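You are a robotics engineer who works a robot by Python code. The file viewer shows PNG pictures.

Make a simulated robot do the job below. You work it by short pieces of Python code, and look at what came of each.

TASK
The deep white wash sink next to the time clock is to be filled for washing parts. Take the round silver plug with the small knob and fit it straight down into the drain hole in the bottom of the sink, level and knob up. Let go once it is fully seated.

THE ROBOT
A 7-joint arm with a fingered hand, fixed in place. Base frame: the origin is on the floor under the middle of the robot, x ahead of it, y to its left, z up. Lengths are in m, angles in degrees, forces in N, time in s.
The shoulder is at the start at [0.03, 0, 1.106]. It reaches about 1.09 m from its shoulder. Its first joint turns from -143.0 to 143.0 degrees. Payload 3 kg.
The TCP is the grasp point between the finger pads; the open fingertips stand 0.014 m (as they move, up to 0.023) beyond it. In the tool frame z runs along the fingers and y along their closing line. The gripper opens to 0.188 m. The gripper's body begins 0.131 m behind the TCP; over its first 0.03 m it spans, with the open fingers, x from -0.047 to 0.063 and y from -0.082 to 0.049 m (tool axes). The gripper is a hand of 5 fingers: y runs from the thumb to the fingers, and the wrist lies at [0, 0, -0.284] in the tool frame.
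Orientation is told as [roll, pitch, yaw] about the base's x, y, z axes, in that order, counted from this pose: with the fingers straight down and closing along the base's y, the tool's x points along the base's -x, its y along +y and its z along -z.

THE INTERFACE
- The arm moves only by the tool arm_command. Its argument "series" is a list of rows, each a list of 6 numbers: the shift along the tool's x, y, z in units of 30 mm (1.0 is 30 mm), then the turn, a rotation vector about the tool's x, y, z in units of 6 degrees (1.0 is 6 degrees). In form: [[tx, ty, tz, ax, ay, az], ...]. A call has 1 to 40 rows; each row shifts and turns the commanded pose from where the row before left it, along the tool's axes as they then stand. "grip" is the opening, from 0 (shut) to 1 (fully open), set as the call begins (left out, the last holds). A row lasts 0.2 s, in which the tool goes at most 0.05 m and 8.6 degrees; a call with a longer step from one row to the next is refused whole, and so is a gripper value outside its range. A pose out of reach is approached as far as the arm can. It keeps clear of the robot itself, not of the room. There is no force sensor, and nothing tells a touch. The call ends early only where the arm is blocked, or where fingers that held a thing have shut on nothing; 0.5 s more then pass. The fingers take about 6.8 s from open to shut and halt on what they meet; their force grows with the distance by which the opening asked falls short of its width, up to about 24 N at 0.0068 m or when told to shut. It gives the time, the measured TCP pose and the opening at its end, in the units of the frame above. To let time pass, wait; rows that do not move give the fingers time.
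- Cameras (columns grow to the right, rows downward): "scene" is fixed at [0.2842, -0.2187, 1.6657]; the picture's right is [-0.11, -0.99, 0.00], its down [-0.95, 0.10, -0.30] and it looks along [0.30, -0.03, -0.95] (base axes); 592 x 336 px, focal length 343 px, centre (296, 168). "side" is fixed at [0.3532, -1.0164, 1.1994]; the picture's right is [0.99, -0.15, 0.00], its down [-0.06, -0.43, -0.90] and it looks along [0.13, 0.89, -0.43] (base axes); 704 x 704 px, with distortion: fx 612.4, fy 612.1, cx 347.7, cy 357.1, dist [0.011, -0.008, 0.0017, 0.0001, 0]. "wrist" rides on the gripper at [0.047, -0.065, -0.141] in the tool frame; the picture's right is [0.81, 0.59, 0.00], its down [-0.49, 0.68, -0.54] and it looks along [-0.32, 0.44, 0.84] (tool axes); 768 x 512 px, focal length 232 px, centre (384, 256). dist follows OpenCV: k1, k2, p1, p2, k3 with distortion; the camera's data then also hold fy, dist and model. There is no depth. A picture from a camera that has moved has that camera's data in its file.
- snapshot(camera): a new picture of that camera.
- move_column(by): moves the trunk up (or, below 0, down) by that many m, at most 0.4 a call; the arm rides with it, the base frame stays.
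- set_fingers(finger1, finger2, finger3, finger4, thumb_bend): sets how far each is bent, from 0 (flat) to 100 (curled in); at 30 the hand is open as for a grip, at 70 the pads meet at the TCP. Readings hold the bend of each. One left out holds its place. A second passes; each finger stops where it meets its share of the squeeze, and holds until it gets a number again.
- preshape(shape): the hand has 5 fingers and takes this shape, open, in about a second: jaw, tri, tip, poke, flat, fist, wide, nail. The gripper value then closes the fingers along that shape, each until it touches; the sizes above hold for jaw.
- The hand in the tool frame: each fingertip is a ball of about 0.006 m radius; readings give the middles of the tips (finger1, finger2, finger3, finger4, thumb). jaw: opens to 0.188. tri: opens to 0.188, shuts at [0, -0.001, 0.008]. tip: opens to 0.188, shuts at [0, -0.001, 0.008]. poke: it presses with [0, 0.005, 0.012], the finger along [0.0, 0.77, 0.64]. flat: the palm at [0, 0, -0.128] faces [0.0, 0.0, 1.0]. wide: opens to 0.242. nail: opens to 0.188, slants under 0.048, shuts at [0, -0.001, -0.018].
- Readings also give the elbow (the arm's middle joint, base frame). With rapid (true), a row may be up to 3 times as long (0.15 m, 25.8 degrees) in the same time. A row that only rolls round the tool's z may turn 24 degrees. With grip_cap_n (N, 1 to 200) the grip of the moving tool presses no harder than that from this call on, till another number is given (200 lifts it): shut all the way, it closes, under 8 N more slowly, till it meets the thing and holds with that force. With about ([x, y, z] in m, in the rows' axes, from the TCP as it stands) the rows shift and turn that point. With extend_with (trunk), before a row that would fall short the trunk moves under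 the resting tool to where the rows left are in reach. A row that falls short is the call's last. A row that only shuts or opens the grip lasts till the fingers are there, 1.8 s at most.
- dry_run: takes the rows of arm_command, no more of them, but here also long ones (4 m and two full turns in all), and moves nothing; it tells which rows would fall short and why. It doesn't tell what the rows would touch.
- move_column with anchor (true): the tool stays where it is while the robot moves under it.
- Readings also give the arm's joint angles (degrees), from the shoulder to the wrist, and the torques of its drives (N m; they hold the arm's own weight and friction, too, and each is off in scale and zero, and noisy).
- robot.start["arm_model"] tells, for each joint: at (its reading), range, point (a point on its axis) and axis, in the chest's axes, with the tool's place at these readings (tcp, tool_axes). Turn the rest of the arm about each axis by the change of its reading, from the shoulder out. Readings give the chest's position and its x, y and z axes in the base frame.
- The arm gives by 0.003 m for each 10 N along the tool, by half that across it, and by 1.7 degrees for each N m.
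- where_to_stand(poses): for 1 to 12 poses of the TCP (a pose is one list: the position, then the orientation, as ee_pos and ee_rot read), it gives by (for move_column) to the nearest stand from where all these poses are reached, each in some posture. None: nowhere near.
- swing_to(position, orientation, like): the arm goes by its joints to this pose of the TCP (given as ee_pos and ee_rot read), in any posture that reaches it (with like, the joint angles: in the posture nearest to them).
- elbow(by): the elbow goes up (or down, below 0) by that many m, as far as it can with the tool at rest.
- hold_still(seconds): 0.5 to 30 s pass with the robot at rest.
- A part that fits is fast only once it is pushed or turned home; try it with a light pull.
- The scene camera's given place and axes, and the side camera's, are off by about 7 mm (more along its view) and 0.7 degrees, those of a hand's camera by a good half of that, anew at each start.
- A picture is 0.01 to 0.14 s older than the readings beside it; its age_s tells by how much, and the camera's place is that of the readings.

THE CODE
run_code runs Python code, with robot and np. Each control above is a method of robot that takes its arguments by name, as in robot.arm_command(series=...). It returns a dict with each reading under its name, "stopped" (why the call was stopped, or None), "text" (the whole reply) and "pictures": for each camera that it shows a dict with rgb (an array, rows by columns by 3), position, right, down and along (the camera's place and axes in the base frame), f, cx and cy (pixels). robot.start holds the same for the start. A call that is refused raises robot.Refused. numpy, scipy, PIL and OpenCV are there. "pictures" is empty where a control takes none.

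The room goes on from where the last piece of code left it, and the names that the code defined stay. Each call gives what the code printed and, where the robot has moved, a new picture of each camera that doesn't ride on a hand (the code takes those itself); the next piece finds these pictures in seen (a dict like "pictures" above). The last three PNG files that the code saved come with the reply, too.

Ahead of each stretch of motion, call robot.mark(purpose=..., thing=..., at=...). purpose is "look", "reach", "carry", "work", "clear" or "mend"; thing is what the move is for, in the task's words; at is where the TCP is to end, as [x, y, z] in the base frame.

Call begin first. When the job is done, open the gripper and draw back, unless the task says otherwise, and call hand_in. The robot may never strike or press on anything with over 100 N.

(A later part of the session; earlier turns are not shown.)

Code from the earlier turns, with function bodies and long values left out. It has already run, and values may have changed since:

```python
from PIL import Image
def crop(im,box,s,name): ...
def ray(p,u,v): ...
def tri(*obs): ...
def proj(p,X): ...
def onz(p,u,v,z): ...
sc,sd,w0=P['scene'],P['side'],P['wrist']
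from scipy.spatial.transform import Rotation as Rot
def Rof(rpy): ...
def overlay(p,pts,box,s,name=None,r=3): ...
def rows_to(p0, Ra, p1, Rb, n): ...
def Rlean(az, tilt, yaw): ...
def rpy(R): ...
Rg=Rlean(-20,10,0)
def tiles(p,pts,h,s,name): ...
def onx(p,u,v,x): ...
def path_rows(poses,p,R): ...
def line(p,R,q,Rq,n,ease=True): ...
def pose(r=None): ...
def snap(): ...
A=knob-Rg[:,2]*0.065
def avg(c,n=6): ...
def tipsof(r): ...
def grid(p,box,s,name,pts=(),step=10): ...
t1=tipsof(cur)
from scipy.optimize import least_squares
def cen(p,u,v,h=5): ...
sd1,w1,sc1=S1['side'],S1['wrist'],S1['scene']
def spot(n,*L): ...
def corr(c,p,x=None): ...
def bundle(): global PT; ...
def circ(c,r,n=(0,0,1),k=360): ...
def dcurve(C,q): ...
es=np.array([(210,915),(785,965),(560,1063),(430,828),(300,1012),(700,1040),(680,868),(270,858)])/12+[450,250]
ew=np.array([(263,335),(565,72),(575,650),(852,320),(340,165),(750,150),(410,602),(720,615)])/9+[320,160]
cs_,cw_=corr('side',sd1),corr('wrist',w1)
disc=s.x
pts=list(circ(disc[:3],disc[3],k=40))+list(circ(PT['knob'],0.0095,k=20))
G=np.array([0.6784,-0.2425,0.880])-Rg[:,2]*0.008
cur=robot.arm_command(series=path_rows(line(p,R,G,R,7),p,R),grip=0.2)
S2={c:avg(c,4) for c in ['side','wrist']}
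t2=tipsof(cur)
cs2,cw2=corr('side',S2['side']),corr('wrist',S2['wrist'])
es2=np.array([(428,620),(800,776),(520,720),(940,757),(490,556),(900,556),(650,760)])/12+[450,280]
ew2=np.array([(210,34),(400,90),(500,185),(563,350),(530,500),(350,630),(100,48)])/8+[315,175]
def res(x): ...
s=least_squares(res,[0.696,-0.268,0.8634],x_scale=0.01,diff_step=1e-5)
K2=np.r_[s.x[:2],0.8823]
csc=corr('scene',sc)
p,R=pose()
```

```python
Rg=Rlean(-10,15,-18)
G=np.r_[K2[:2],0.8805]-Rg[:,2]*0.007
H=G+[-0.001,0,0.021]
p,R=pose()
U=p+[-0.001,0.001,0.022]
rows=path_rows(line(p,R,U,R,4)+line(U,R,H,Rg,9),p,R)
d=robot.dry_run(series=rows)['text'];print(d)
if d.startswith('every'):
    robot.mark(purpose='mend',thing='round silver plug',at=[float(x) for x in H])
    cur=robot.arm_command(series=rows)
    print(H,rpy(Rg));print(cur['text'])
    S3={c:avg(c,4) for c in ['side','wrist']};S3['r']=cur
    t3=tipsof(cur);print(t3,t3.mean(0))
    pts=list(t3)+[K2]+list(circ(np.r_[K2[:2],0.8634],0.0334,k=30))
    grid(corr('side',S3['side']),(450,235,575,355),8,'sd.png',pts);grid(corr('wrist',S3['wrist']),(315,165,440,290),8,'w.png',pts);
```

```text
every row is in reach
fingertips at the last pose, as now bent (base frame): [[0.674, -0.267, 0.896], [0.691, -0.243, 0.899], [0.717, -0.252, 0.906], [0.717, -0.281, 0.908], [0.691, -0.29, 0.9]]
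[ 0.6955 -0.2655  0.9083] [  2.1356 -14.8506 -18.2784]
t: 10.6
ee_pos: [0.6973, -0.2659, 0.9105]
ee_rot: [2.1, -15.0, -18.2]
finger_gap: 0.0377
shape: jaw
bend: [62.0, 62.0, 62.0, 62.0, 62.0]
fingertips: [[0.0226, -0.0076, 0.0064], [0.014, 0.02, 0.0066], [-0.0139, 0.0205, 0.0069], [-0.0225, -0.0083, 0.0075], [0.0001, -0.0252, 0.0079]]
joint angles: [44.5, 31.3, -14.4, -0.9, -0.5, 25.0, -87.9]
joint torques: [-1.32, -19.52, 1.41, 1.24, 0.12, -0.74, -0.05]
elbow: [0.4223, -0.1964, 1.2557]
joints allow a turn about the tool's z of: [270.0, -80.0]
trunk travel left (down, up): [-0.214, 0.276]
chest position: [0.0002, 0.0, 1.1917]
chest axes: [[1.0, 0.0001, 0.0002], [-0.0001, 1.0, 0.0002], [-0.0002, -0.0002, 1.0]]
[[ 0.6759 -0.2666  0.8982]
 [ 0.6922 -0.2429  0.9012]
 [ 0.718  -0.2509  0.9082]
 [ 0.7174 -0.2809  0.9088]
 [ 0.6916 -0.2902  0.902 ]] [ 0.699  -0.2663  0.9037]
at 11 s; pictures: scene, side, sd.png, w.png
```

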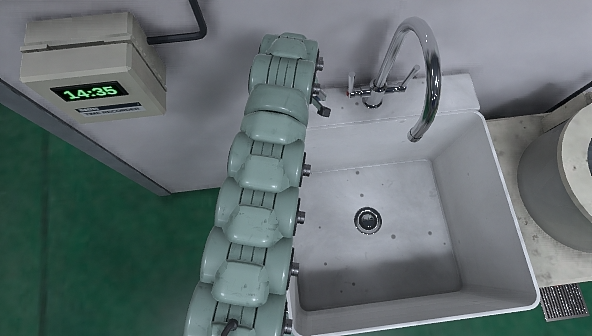

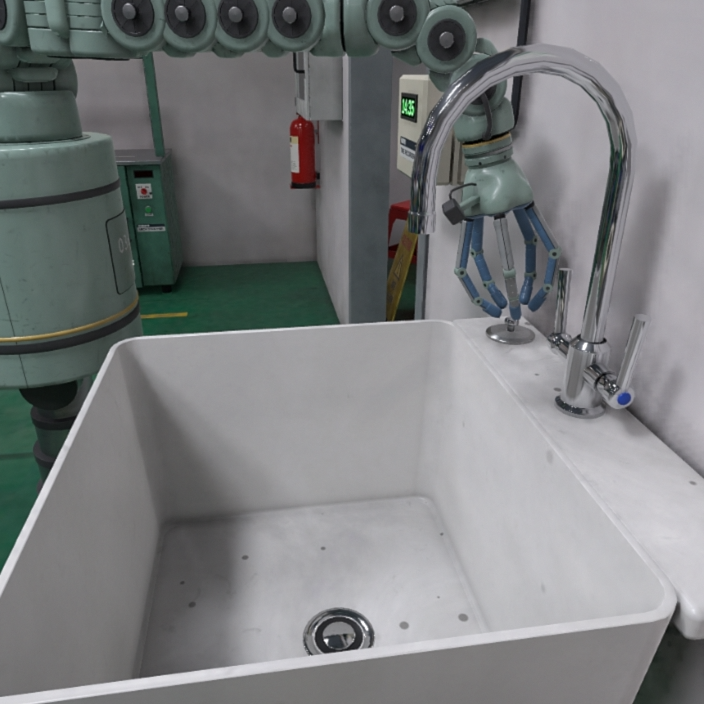

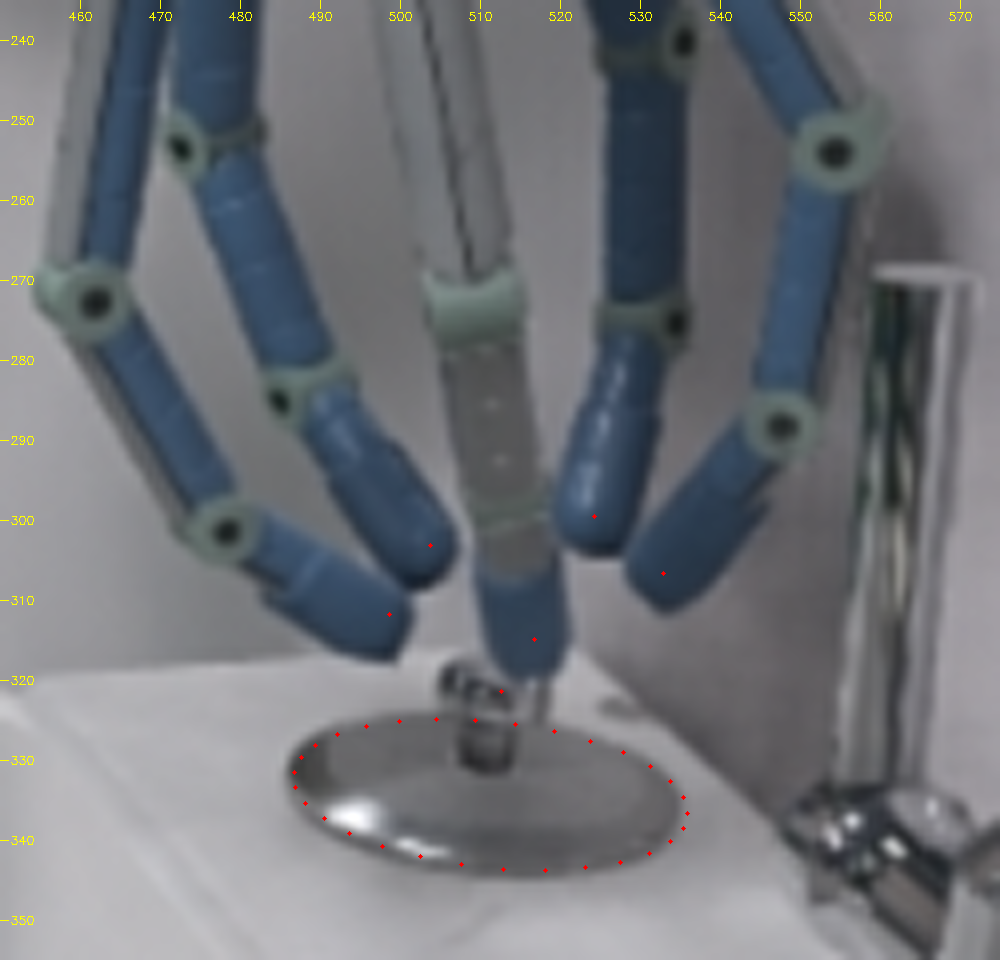

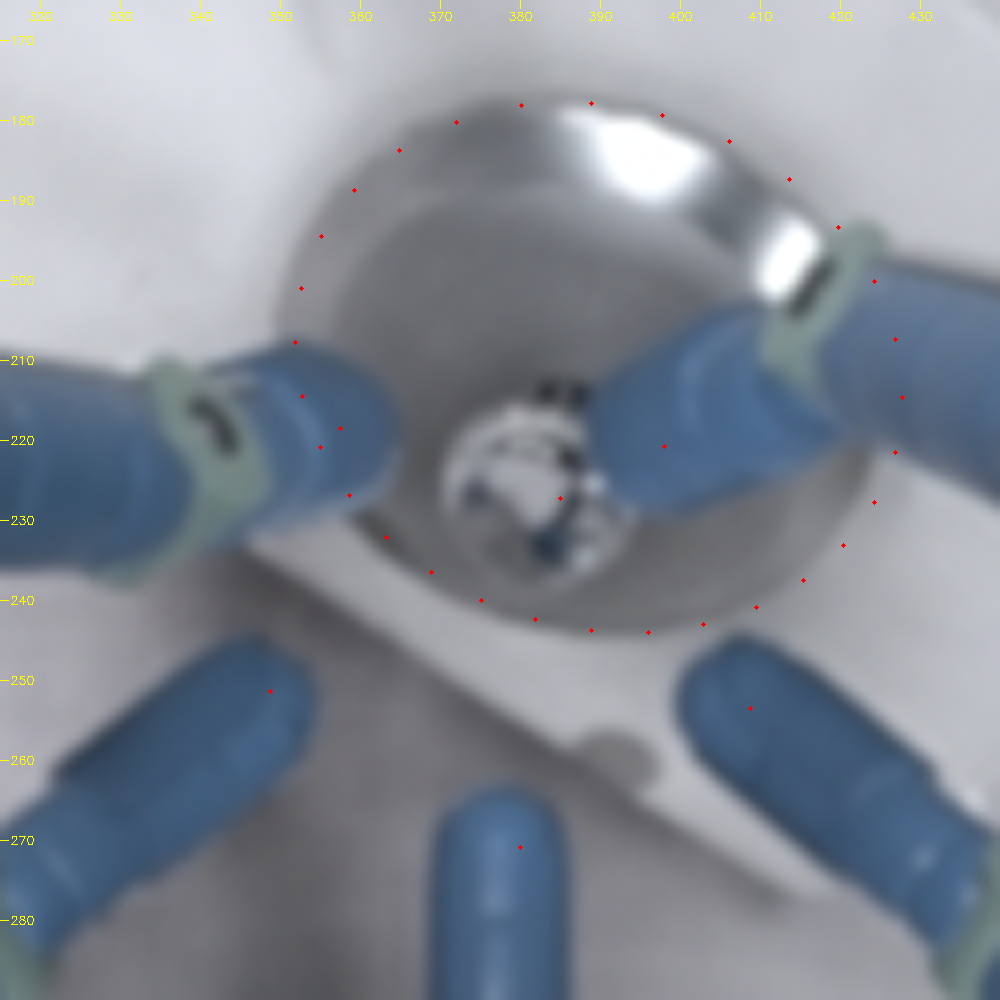

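```python
pc=np.array([0.6963,-0.2660,0.9094]);Rc=Rg.copy()   # estimate of the commanded pose
def go(poses,**kw):
    global cur,pc,Rc
    cur=robot.arm_command(series=path_rows(poses,pc,Rc),**kw)
    pc,Rc=np.array(poses[-1][0]),poses[-1][1]
    print('aim',pc,rpy(Rc),'stopped',cur['stopped']);print(cur['text'])
robot.mark(purpose='reach',thing='round silver plug',at=[float(x) for x in G])
go(line(pc,Rc,G,Rg,6))
S4={c:avg(c,4) for c in ['side','wrist']};S4['r']=cur
t4=tipsof(cur);print(t4,t4.mean(0))
pts=list(t4)+[K2]+list(circ(np.r_[K2[:2],0.8634],0.0334,k=30))
grid(corr('side',S4['side']),(460,275,565,355),9,'sd.png',pts);grid(corr('wrist',S4['wrist']),(315,175,440,295),8,'w.png',pts);
```

```text
aim [ 0.6965 -0.2655  0.8873] [  2.1356 -14.8506 -18.2784] stopped None
t: 12.2
ee_pos: [0.6959, -0.2652, 0.8872]
ee_rot: [2.1, -14.9, -18.2]
finger_gap: 0.0377
shape: jaw
bend: [63.0, 62.0, 62.0, 62.0, 62.0]
fingertips: [[0.0233, -0.0069, 0.0067], [0.014, 0.02, 0.0066], [-0.0139, 0.0205, 0.0069], [-0.0225, -0.0083, 0.0075], [0.0001, -0.0252, 0.0079]]
joint angles: [43.8, 32.2, -14.0, -1.0, -1.6, 24.3, -88.2]
joint torques: [0.21, -12.17, -0.25, -2.98, 0.17, 0.05, 0.02]
elbow: [0.4214, -0.1949, 1.2353]
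joints allow a turn about the tool's z of: [270.0, -80.0]
trunk travel left (down, up): [-0.214, 0.276]
chest position: [0.0003, 0.0002, 1.1917]
chest axes: [[1.0, 0.0, 0.0001], [0.0, 1.0, 0.0], [-0.0001, 0.0, 1.0]]
[[ 0.6741 -0.265   0.8745]
 [ 0.6908 -0.2422  0.8779]
 [ 0.7166 -0.2502  0.8848]
 [ 0.716  -0.2802  0.8854]
 [ 0.6902 -0.2895  0.8787]] [ 0.6975 -0.2654  0.8803]
at 12 s; pictures: scene, side, sd.png, w.png
```

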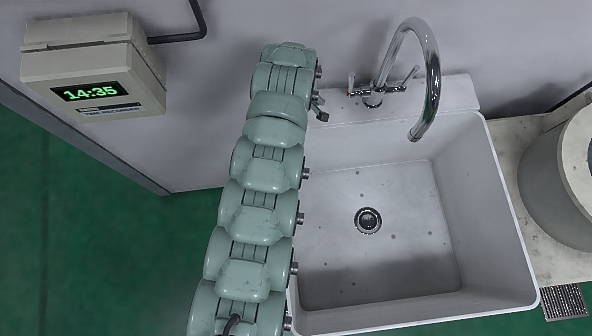

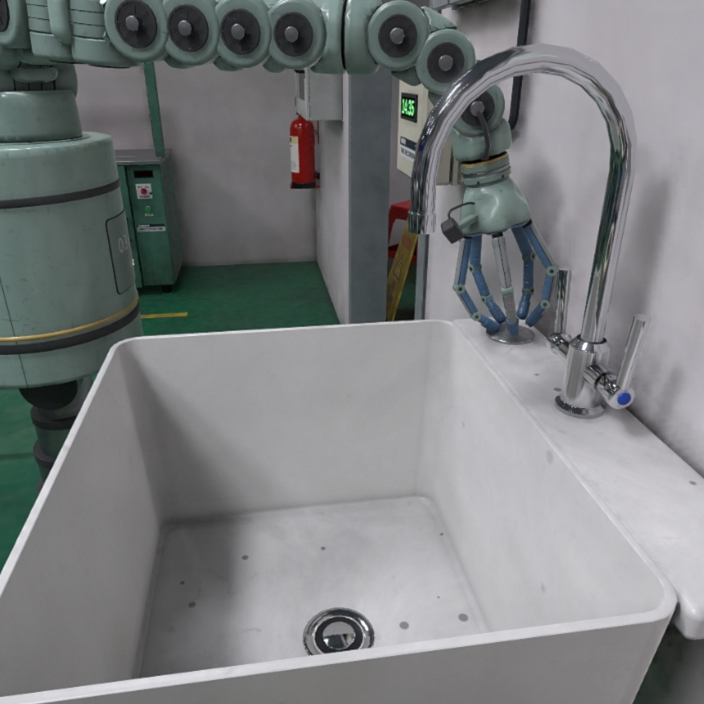

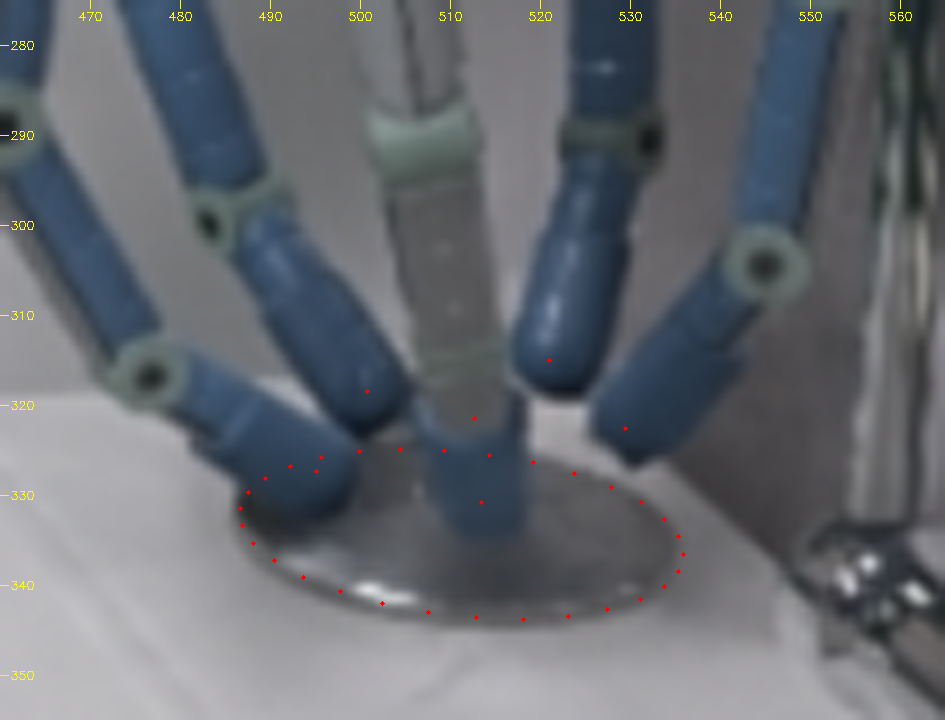

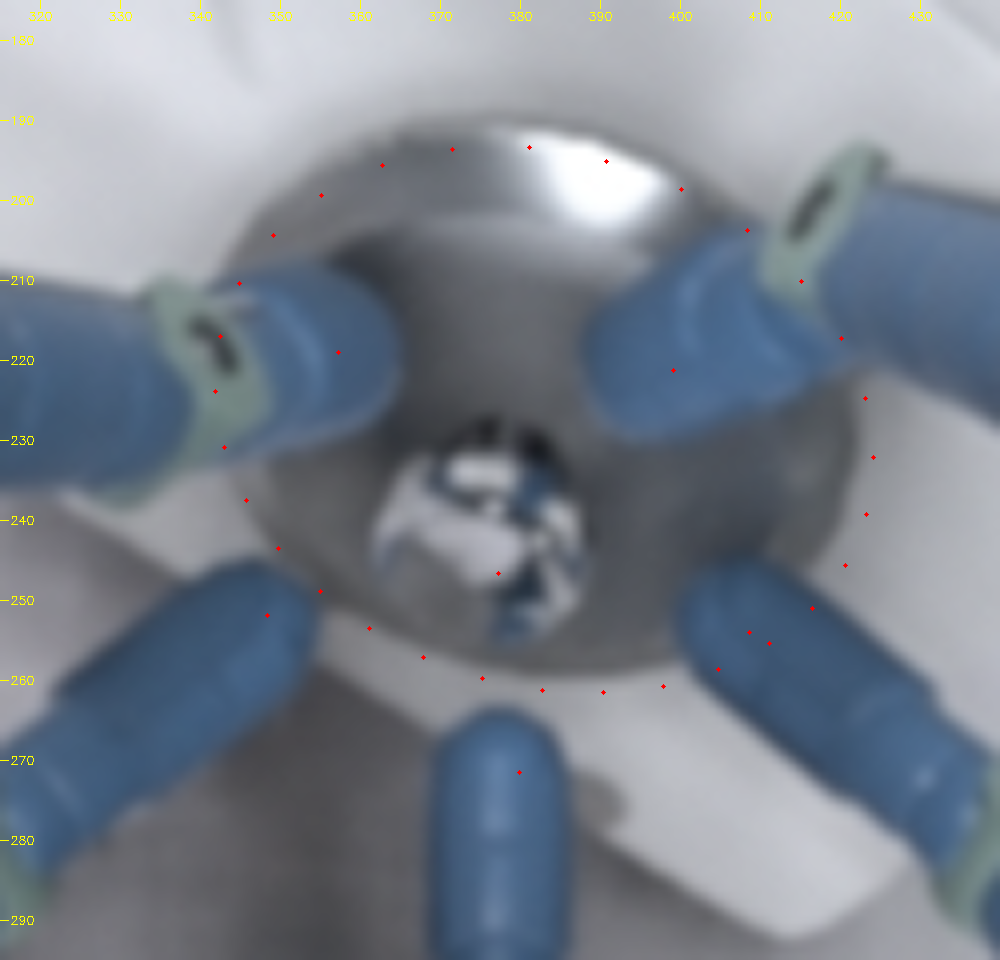

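```python
go([(pc,Rc)]*2,grip=0.0,grip_cap_n=15)
S5={c:avg(c,4) for c in ['side','wrist']};S5['r']=cur
t5=tipsof(cur);print(t5,t5.mean(0))
pts=list(t5)+[K2]+list(circ(np.r_[K2[:2],0.8634],0.0334,k=30))
grid(corr('side',S5['side']),(460,275,565,355),9,'sd.png',pts);grid(corr('wrist',S5['wrist']),(315,175,440,295),8,'w.png',pts);
```

```text
aim [ 0.6965 -0.2655  0.8873] [  2.1356 -14.8506 -18.2784] stopped None
t: 13.8
ee_pos: [0.6975, -0.2649, 0.885]
ee_rot: [2.1, -14.9, -18.2]
finger_gap: 0.0181
shape: jaw
bend: [67.0, 68.0, 68.0, 68.0, 66.0]
fingertips: [[0.0129, -0.0051, 0.0055], [0.007, 0.009, 0.0071], [-0.0063, 0.0097, 0.0059], [-0.0102, -0.0034, 0.007], [0.0004, -0.0145, 0.0069]]
joint angles: [43.8, 32.2, -14.0, -0.9, -1.5, 24.3, -88.2]
joint torques: [-0.15, -16.13, -0.06, -5.37, 0.04, -0.34, -0.01]
elbow: [0.4214, -0.1949, 1.2353]
joints allow a turn about the tool's z of: [270.0, -80.0]
trunk travel left (down, up): [-0.214, 0.276]
chest position: [0.0004, 0.0002, 1.1917]
chest axes: [[1.0, 0.0, 0.0], [0.0, 1.0, 0.0], [0.0, 0.0, 1.0]]
[[ 0.6855 -0.2661  0.8762]
 [ 0.6956 -0.2545  0.8767]
 [ 0.7077 -0.2578  0.8813]
 [ 0.7076 -0.2715  0.8807]
 [ 0.6945 -0.2789  0.8777]] [ 0.6982 -0.2658  0.8785]
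at 14 s; pictures: scene, side, sd.png, w.png
```

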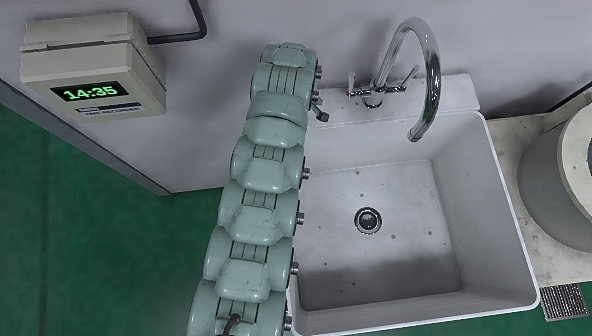

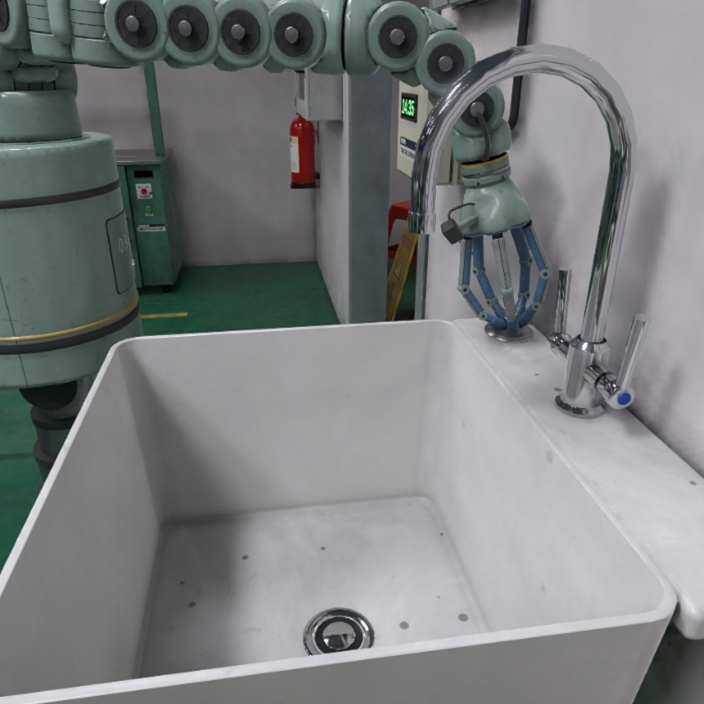

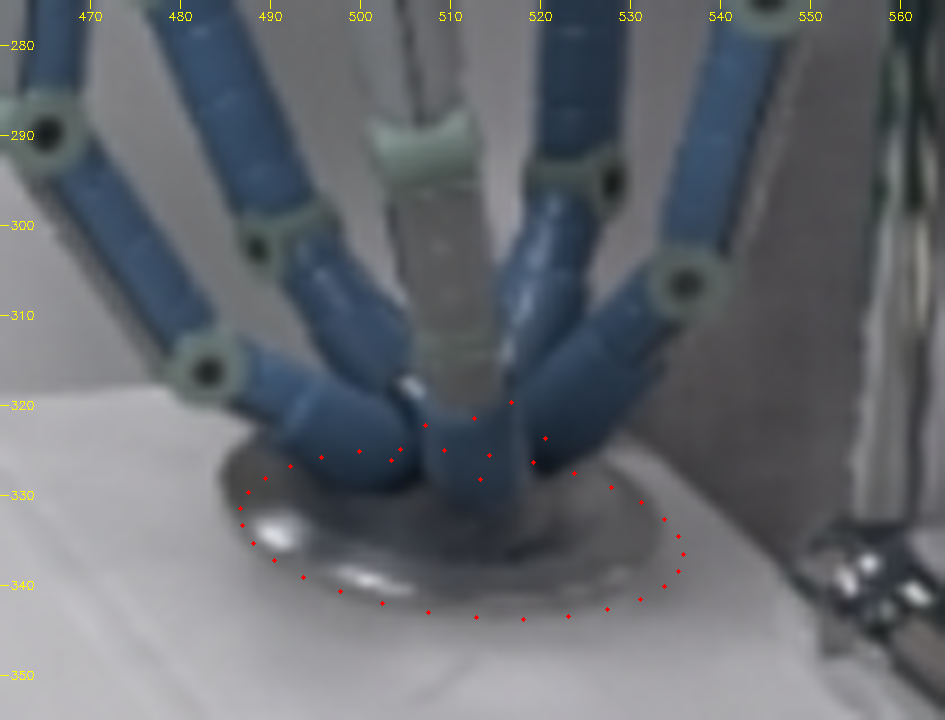

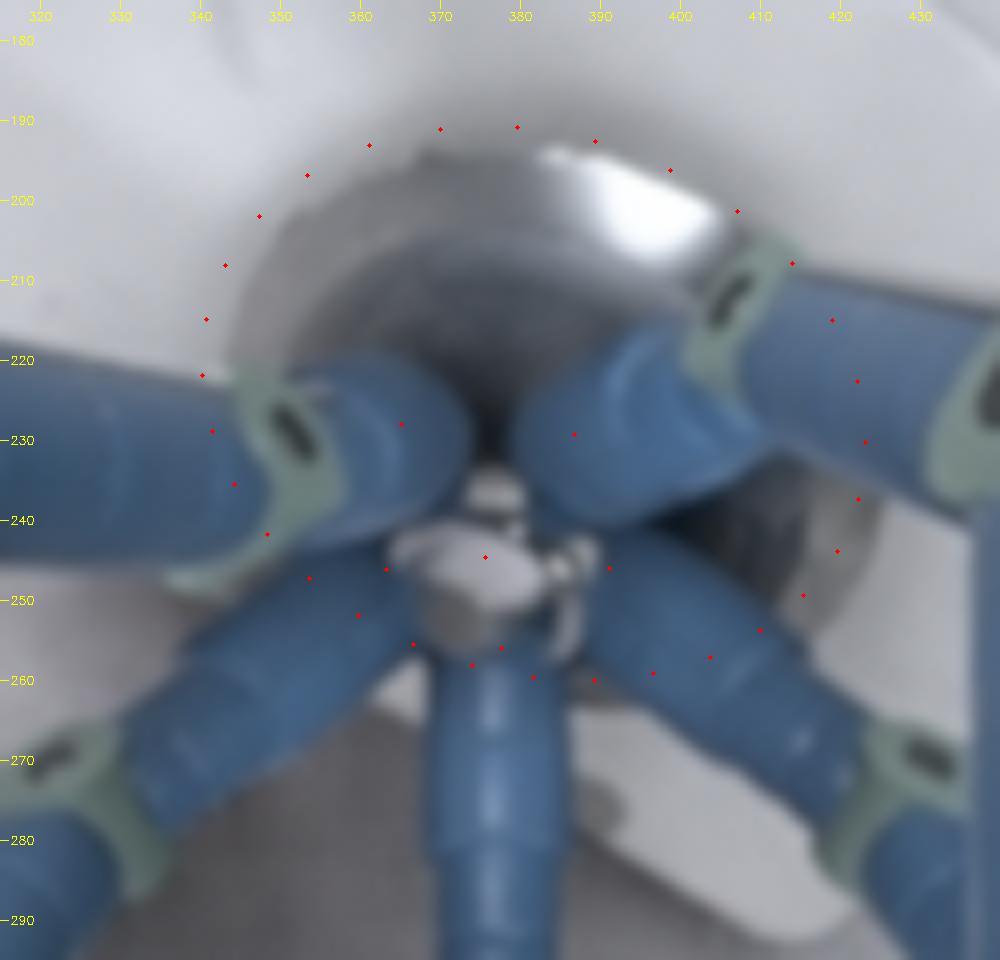

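```python
L=pc+[-0.008,0.002,0.04]
robot.mark(purpose='carry',thing='round silver plug',at=[float(x) for x in L])
go(line(pc,Rc,L,Rc,6))
S6={c:avg(c,6) for c in ['side','wrist']};S6['r']=cur
grid(corr('side',S6['side']),(465,260,550,330),12,'sd.png');grid(corr('wrist',S6['wrist']),(330,180,440,280),10,'w.png');
Rd=Rot.from_euler('z',-30,degrees=True).as_matrix()@Rg
from scipy.interpolate import CubicSpline
def spline(pts,Ra,Rb,n):
    pts=np.array(pts,float);d=np.r_[0,np.cumsum(np.linalg.norm(np.diff(pts,axis=0),axis=1))];cs=CubicSpline(d/d[-1],pts,bc_type='natural')
    rv=Rot.from_matrix(Ra.T@Rb).as_rotvec();out=[]
    for i in range(1,n+1):
        s=i/n;s=0.3*s+0.7*(3*s*s-2*s**3);out.append((cs(s),Ra@Rot.from_rotvec(rv*s).as_matrix()))
    return out
carry=spline([pc,[0.58,-0.29,0.93],[0.47,-0.36,0.89],[0.422,-0.464,0.79]],Rc,Rd,20)
print(np.array([c[0] for c in carry]))
print(robot.dry_run(series=path_rows(carry,pc,Rc))['text'])
print(robot.dry_run(series=path_rows(carry+line(carry[-1][0],Rd,[0.422,-0.464,0.55],Rd,12,False),pc,Rc))['text'])
```

```text
aim [ 0.6885 -0.2635  0.9273] [  2.1356 -14.8506 -18.2784] stopped None
t: 15.5
ee_pos: [0.6877, -0.2633, 0.9261]
ee_rot: [2.1, -14.9, -18.2]
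finger_gap: 0.0181
shape: jaw
bend: [67.0, 68.0, 68.0, 68.0, 66.0]
fingertips: [[0.0129, -0.0051, 0.0055], [0.007, 0.009, 0.0071], [-0.0063, 0.0097, 0.0059], [-0.0102, -0.0034, 0.007], [0.0004, -0.0145, 0.0069]]
joint angles: [47.1, 29.2, -16.0, 1.3, 2.6, 23.8, -87.5]
joint torques: [-0.49, -15.94, 1.21, -5.33, -0.03, -0.42, -0.05]
elbow: [0.4119, -0.1996, 1.2835]
joints allow a turn about the tool's z of: [270.0, -80.0]
trunk travel left (down, up): [-0.214, 0.276]
chest position: [0.0004, 0.0002, 1.1917]
chest axes: [[1.0, 0.0, 0.0], [0.0, 1.0, 0.0], [0.0, 0.0, 1.0]]
[[ 0.6806 -0.2649  0.9279]
 [ 0.669  -0.2671  0.9288]
 [ 0.6541 -0.27    0.9299]
 [ 0.6364 -0.2738  0.9309]
 [ 0.6164 -0.2786  0.9314]
 [ 0.5945 -0.285   0.931 ]
 [ 0.5713 -0.2934  0.9291]
 [ 0.5475 -0.304   0.9251]
 [ 0.5242 -0.3167  0.919 ]
 [ 0.5024 -0.3312  0.9105]
 [ 0.483  -0.347   0.8999]
 [ 0.467  -0.3634  0.8872]
 [ 0.4546 -0.3801  0.873 ]
 [ 0.4452 -0.3964  0.858 ]
 [ 0.4382 -0.412   0.8429]
 [ 0.4329 -0.4264  0.8286]
 [ 0.4289 -0.4392  0.8156]
 [ 0.4258 -0.4499  0.8046]
 [ 0.4235 -0.4583  0.7959]
 [ 0.422  -0.464   0.79  ]]
every row is in reach
fingertips at the last pose, as now bent (base frame): [[0.413, -0.459, 0.78], [0.426, -0.455, 0.781], [0.434, -0.464, 0.785], [0.428, -0.475, 0.785], [0.414, -0.475, 0.782]]
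would fall short: row 30, 31, 32 (row 30: joint 2 at its end (1 is at the shoulder); short by 0.014 m and 0.0 degrees; the last pose is in reach with the trunk moved by -0.1 m; with extend_with the robot looks for a place from which the rows are in reach)
fingertips at the last pose, as now bent (base frame): [[0.413, -0.459, 0.54], [0.427, -0.455, 0.541], [0.435, -0.464, 0.545], [0.429, -0.475, 0.545], [0.415, -0.475, 0.542]]
at 15 s; pictures: scene, side, sd.png, w.png
```

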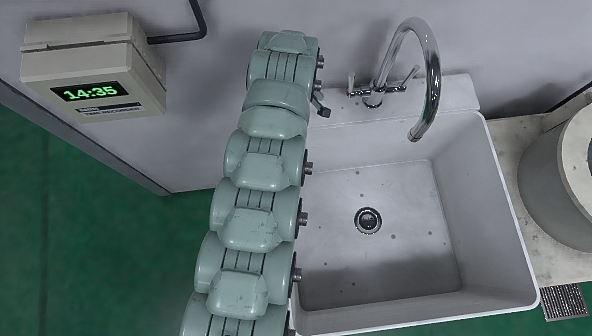

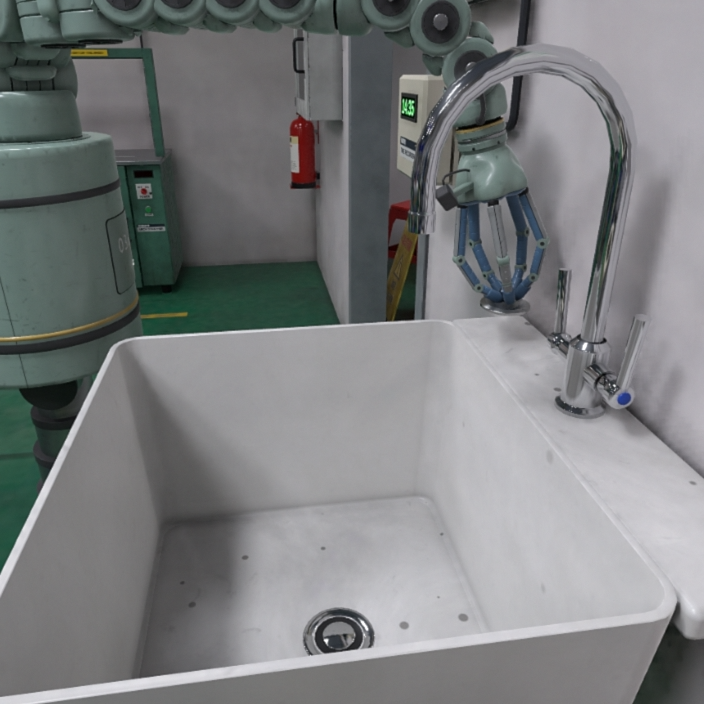

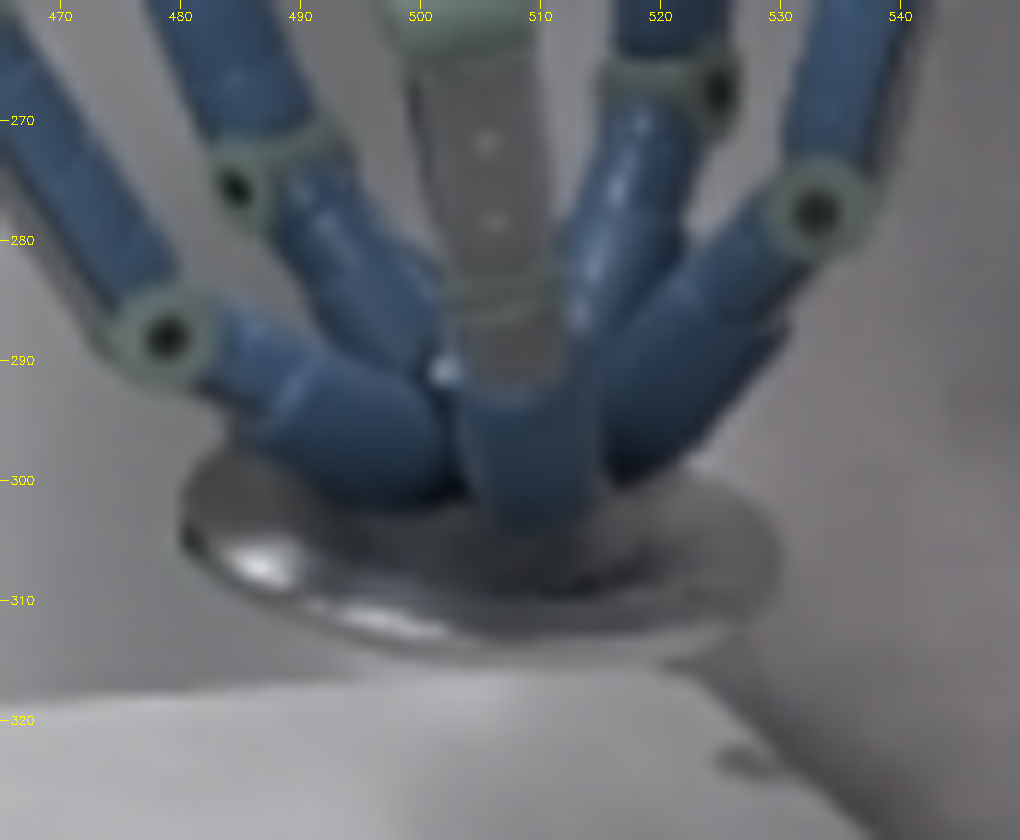

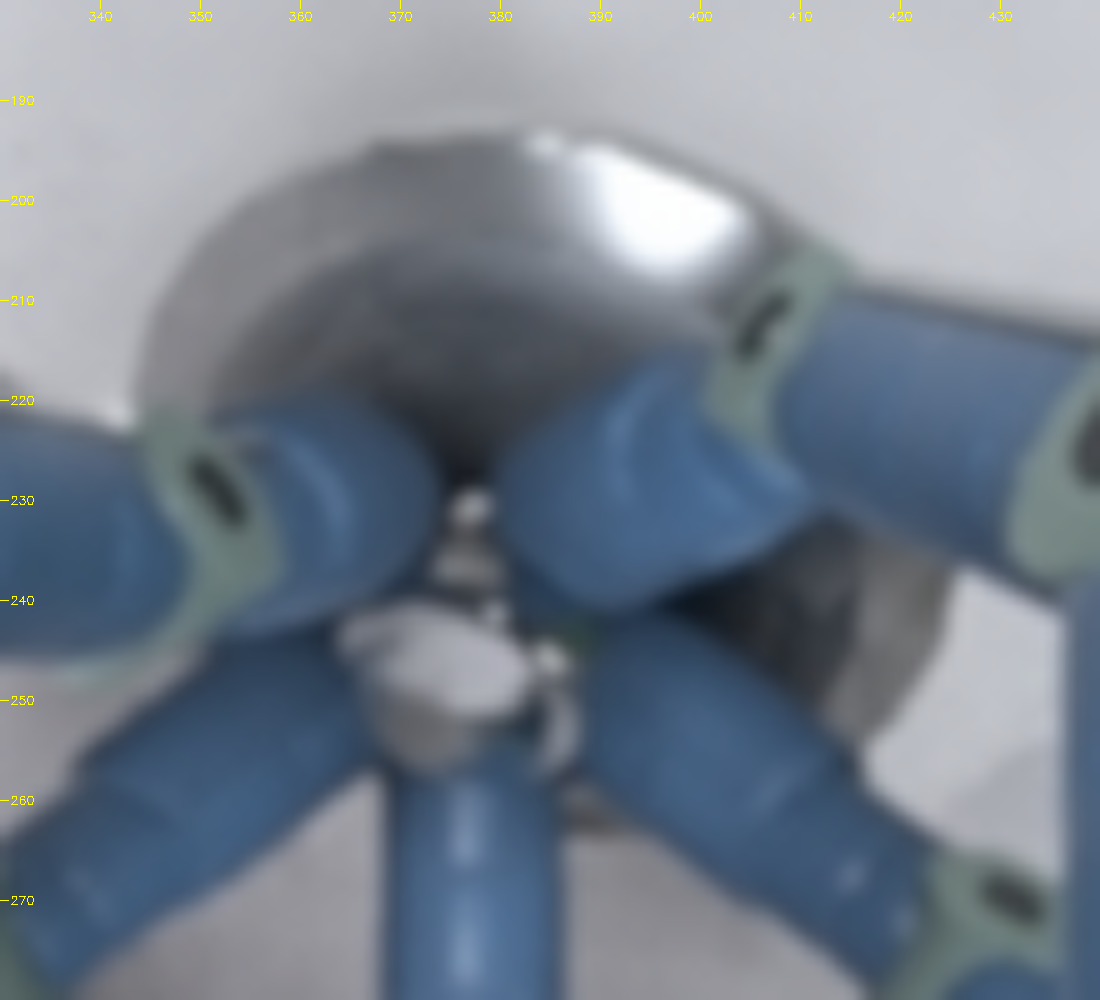

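```python
robot.mark(purpose='carry',thing='round silver plug',at=[0.422,-0.464,0.64])
go(carry)
S7={c:avg(c,4) for c in ['side','wrist']};S7['r']=cur
if cur['stopped'] is None and np.linalg.norm(pose()[0]-pc)<0.006 and cur['finger_gap']>0.012:
    cur=robot.move_column(by=-0.15);pc=pc+[0,0,-0.15];print(cur['text'])
S8={c:avg(c,6) for c in ['side','wrist','scene']};S8['r']=cur
Image.fromarray(S7['side']['rgb']).save('sd.png');Image.fromarray(S7['wrist']['rgb']).save('w.png');Image.fromarray(S8['wrist']['rgb']).save('w2.png')
```

```text
aim [ 0.422 -0.464  0.79 ] [  2.1356 -14.8506 -48.2784] stopped None
t: 20.1
ee_pos: [0.4223, -0.4655, 0.7901]
ee_rot: [2.0, -15.1, -48.2]
finger_gap: 0.0188
shape: jaw
bend: [67.0, 68.0, 68.0, 68.0, 66.0]
fingertips: [[0.0129, -0.0051, 0.0055], [0.007, 0.009, 0.0071], [-0.0063, 0.0097, 0.0059], [-0.0102, -0.0034, 0.007], [0.0002, -0.0137, 0.005]]
joint angles: [67.5, 25.7, -13.3, 16.0, 15.3, 7.7, -96.2]
joint torques: [0.19, -15.32, 2.36, -3.68, 0.09, -0.25, -0.04]
elbow: [0.2808, -0.3238, 1.2638]
joints allow a turn about the tool's z of: [290.0, -100.0]
trunk travel left (down, up): [-0.214, 0.276]
chest position: [0.0004, 0.0002, 1.1917]
chest axes: [[1.0, 0.0, 0.0], [0.0, 1.0, 0.0], [0.0, 0.0, 1.0]]
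t: 22.5
ee_pos: [0.4218, -0.4648, 0.6397]
ee_rot: [2.1, -15.1, -48.1]
finger_gap: 0.018
shape: jaw
bend: [67.0, 68.0, 68.0, 68.0, 66.0]
fingertips: [[0.0129, -0.0051, 0.0055], [0.007, 0.009, 0.0071], [-0.0063, 0.0086, 0.0073], [-0.0102, -0.0034, 0.007], [0.0002, -0.0137, 0.005]]
joint angles: [68.9, 25.4, -14.5, 16.0, 16.3, 7.9, -96.1]
joint torques: [-0.38, -14.7, 1.98, -3.51, 0.01, -0.32, 0.03]
elbow: [0.2824, -0.3189, 1.1125]
trunk travel left (down, up): [-0.064, 0.426]
chest position: [0.0001, 0.0004, 1.0395]
chest axes: [[1.0, 0.0, -0.0001], [0.0, 1.0, 0.0001], [0.0001, -0.0001, 1.0]]
at 23 s; pictures: scene, side, sd.png, w.png, w2.png
```

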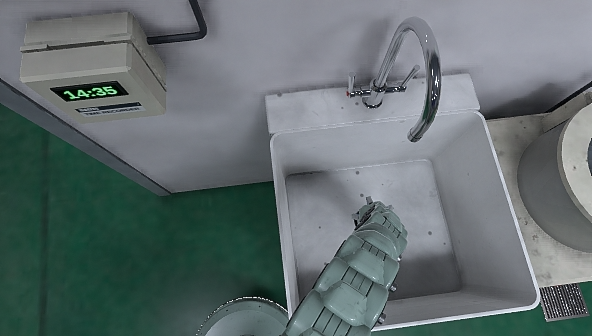

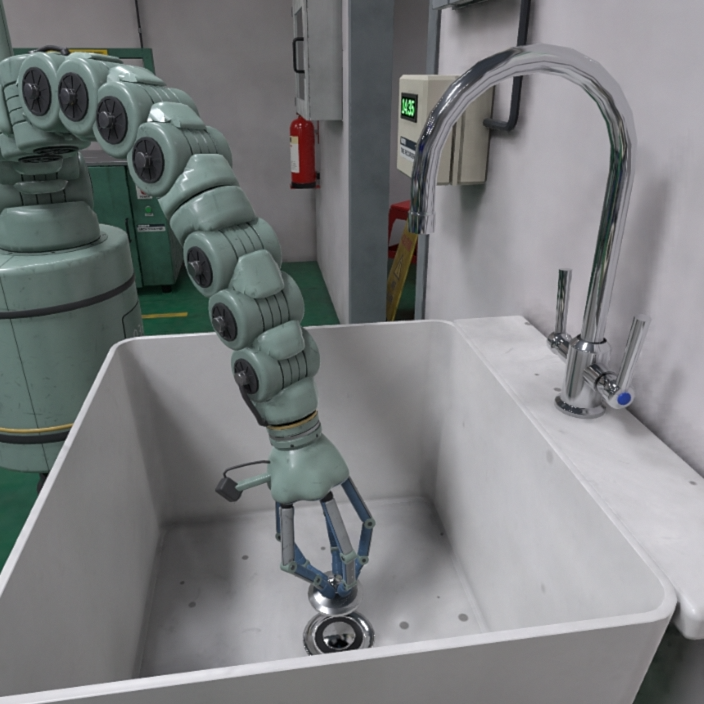

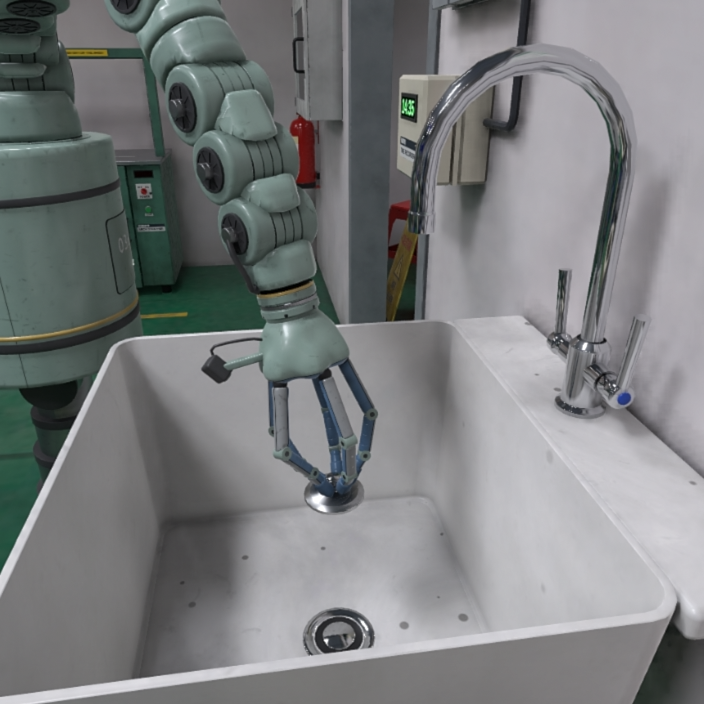

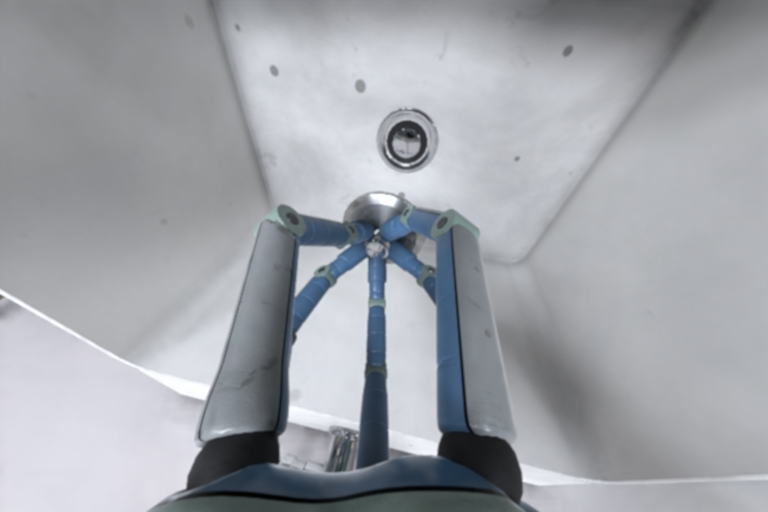

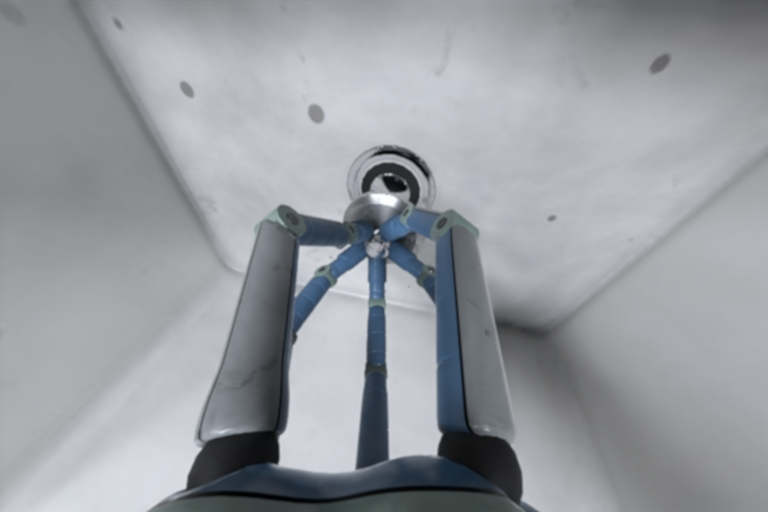

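```python
a=grid(S7['wrist'],(368,100,448,180),10,None);b=grid(S7['side'],(295,455,375,535),10,None)
Image.fromarray(np.hstack([a,b])).save('a.png')
grid(S8['wrist'],(335,135,445,270),9,'w.png');grid(S8['side'],(295,565,385,665),12,'sd.png');
```

```text
at 23 s; pictures: a.png, w.png, sd.png
```

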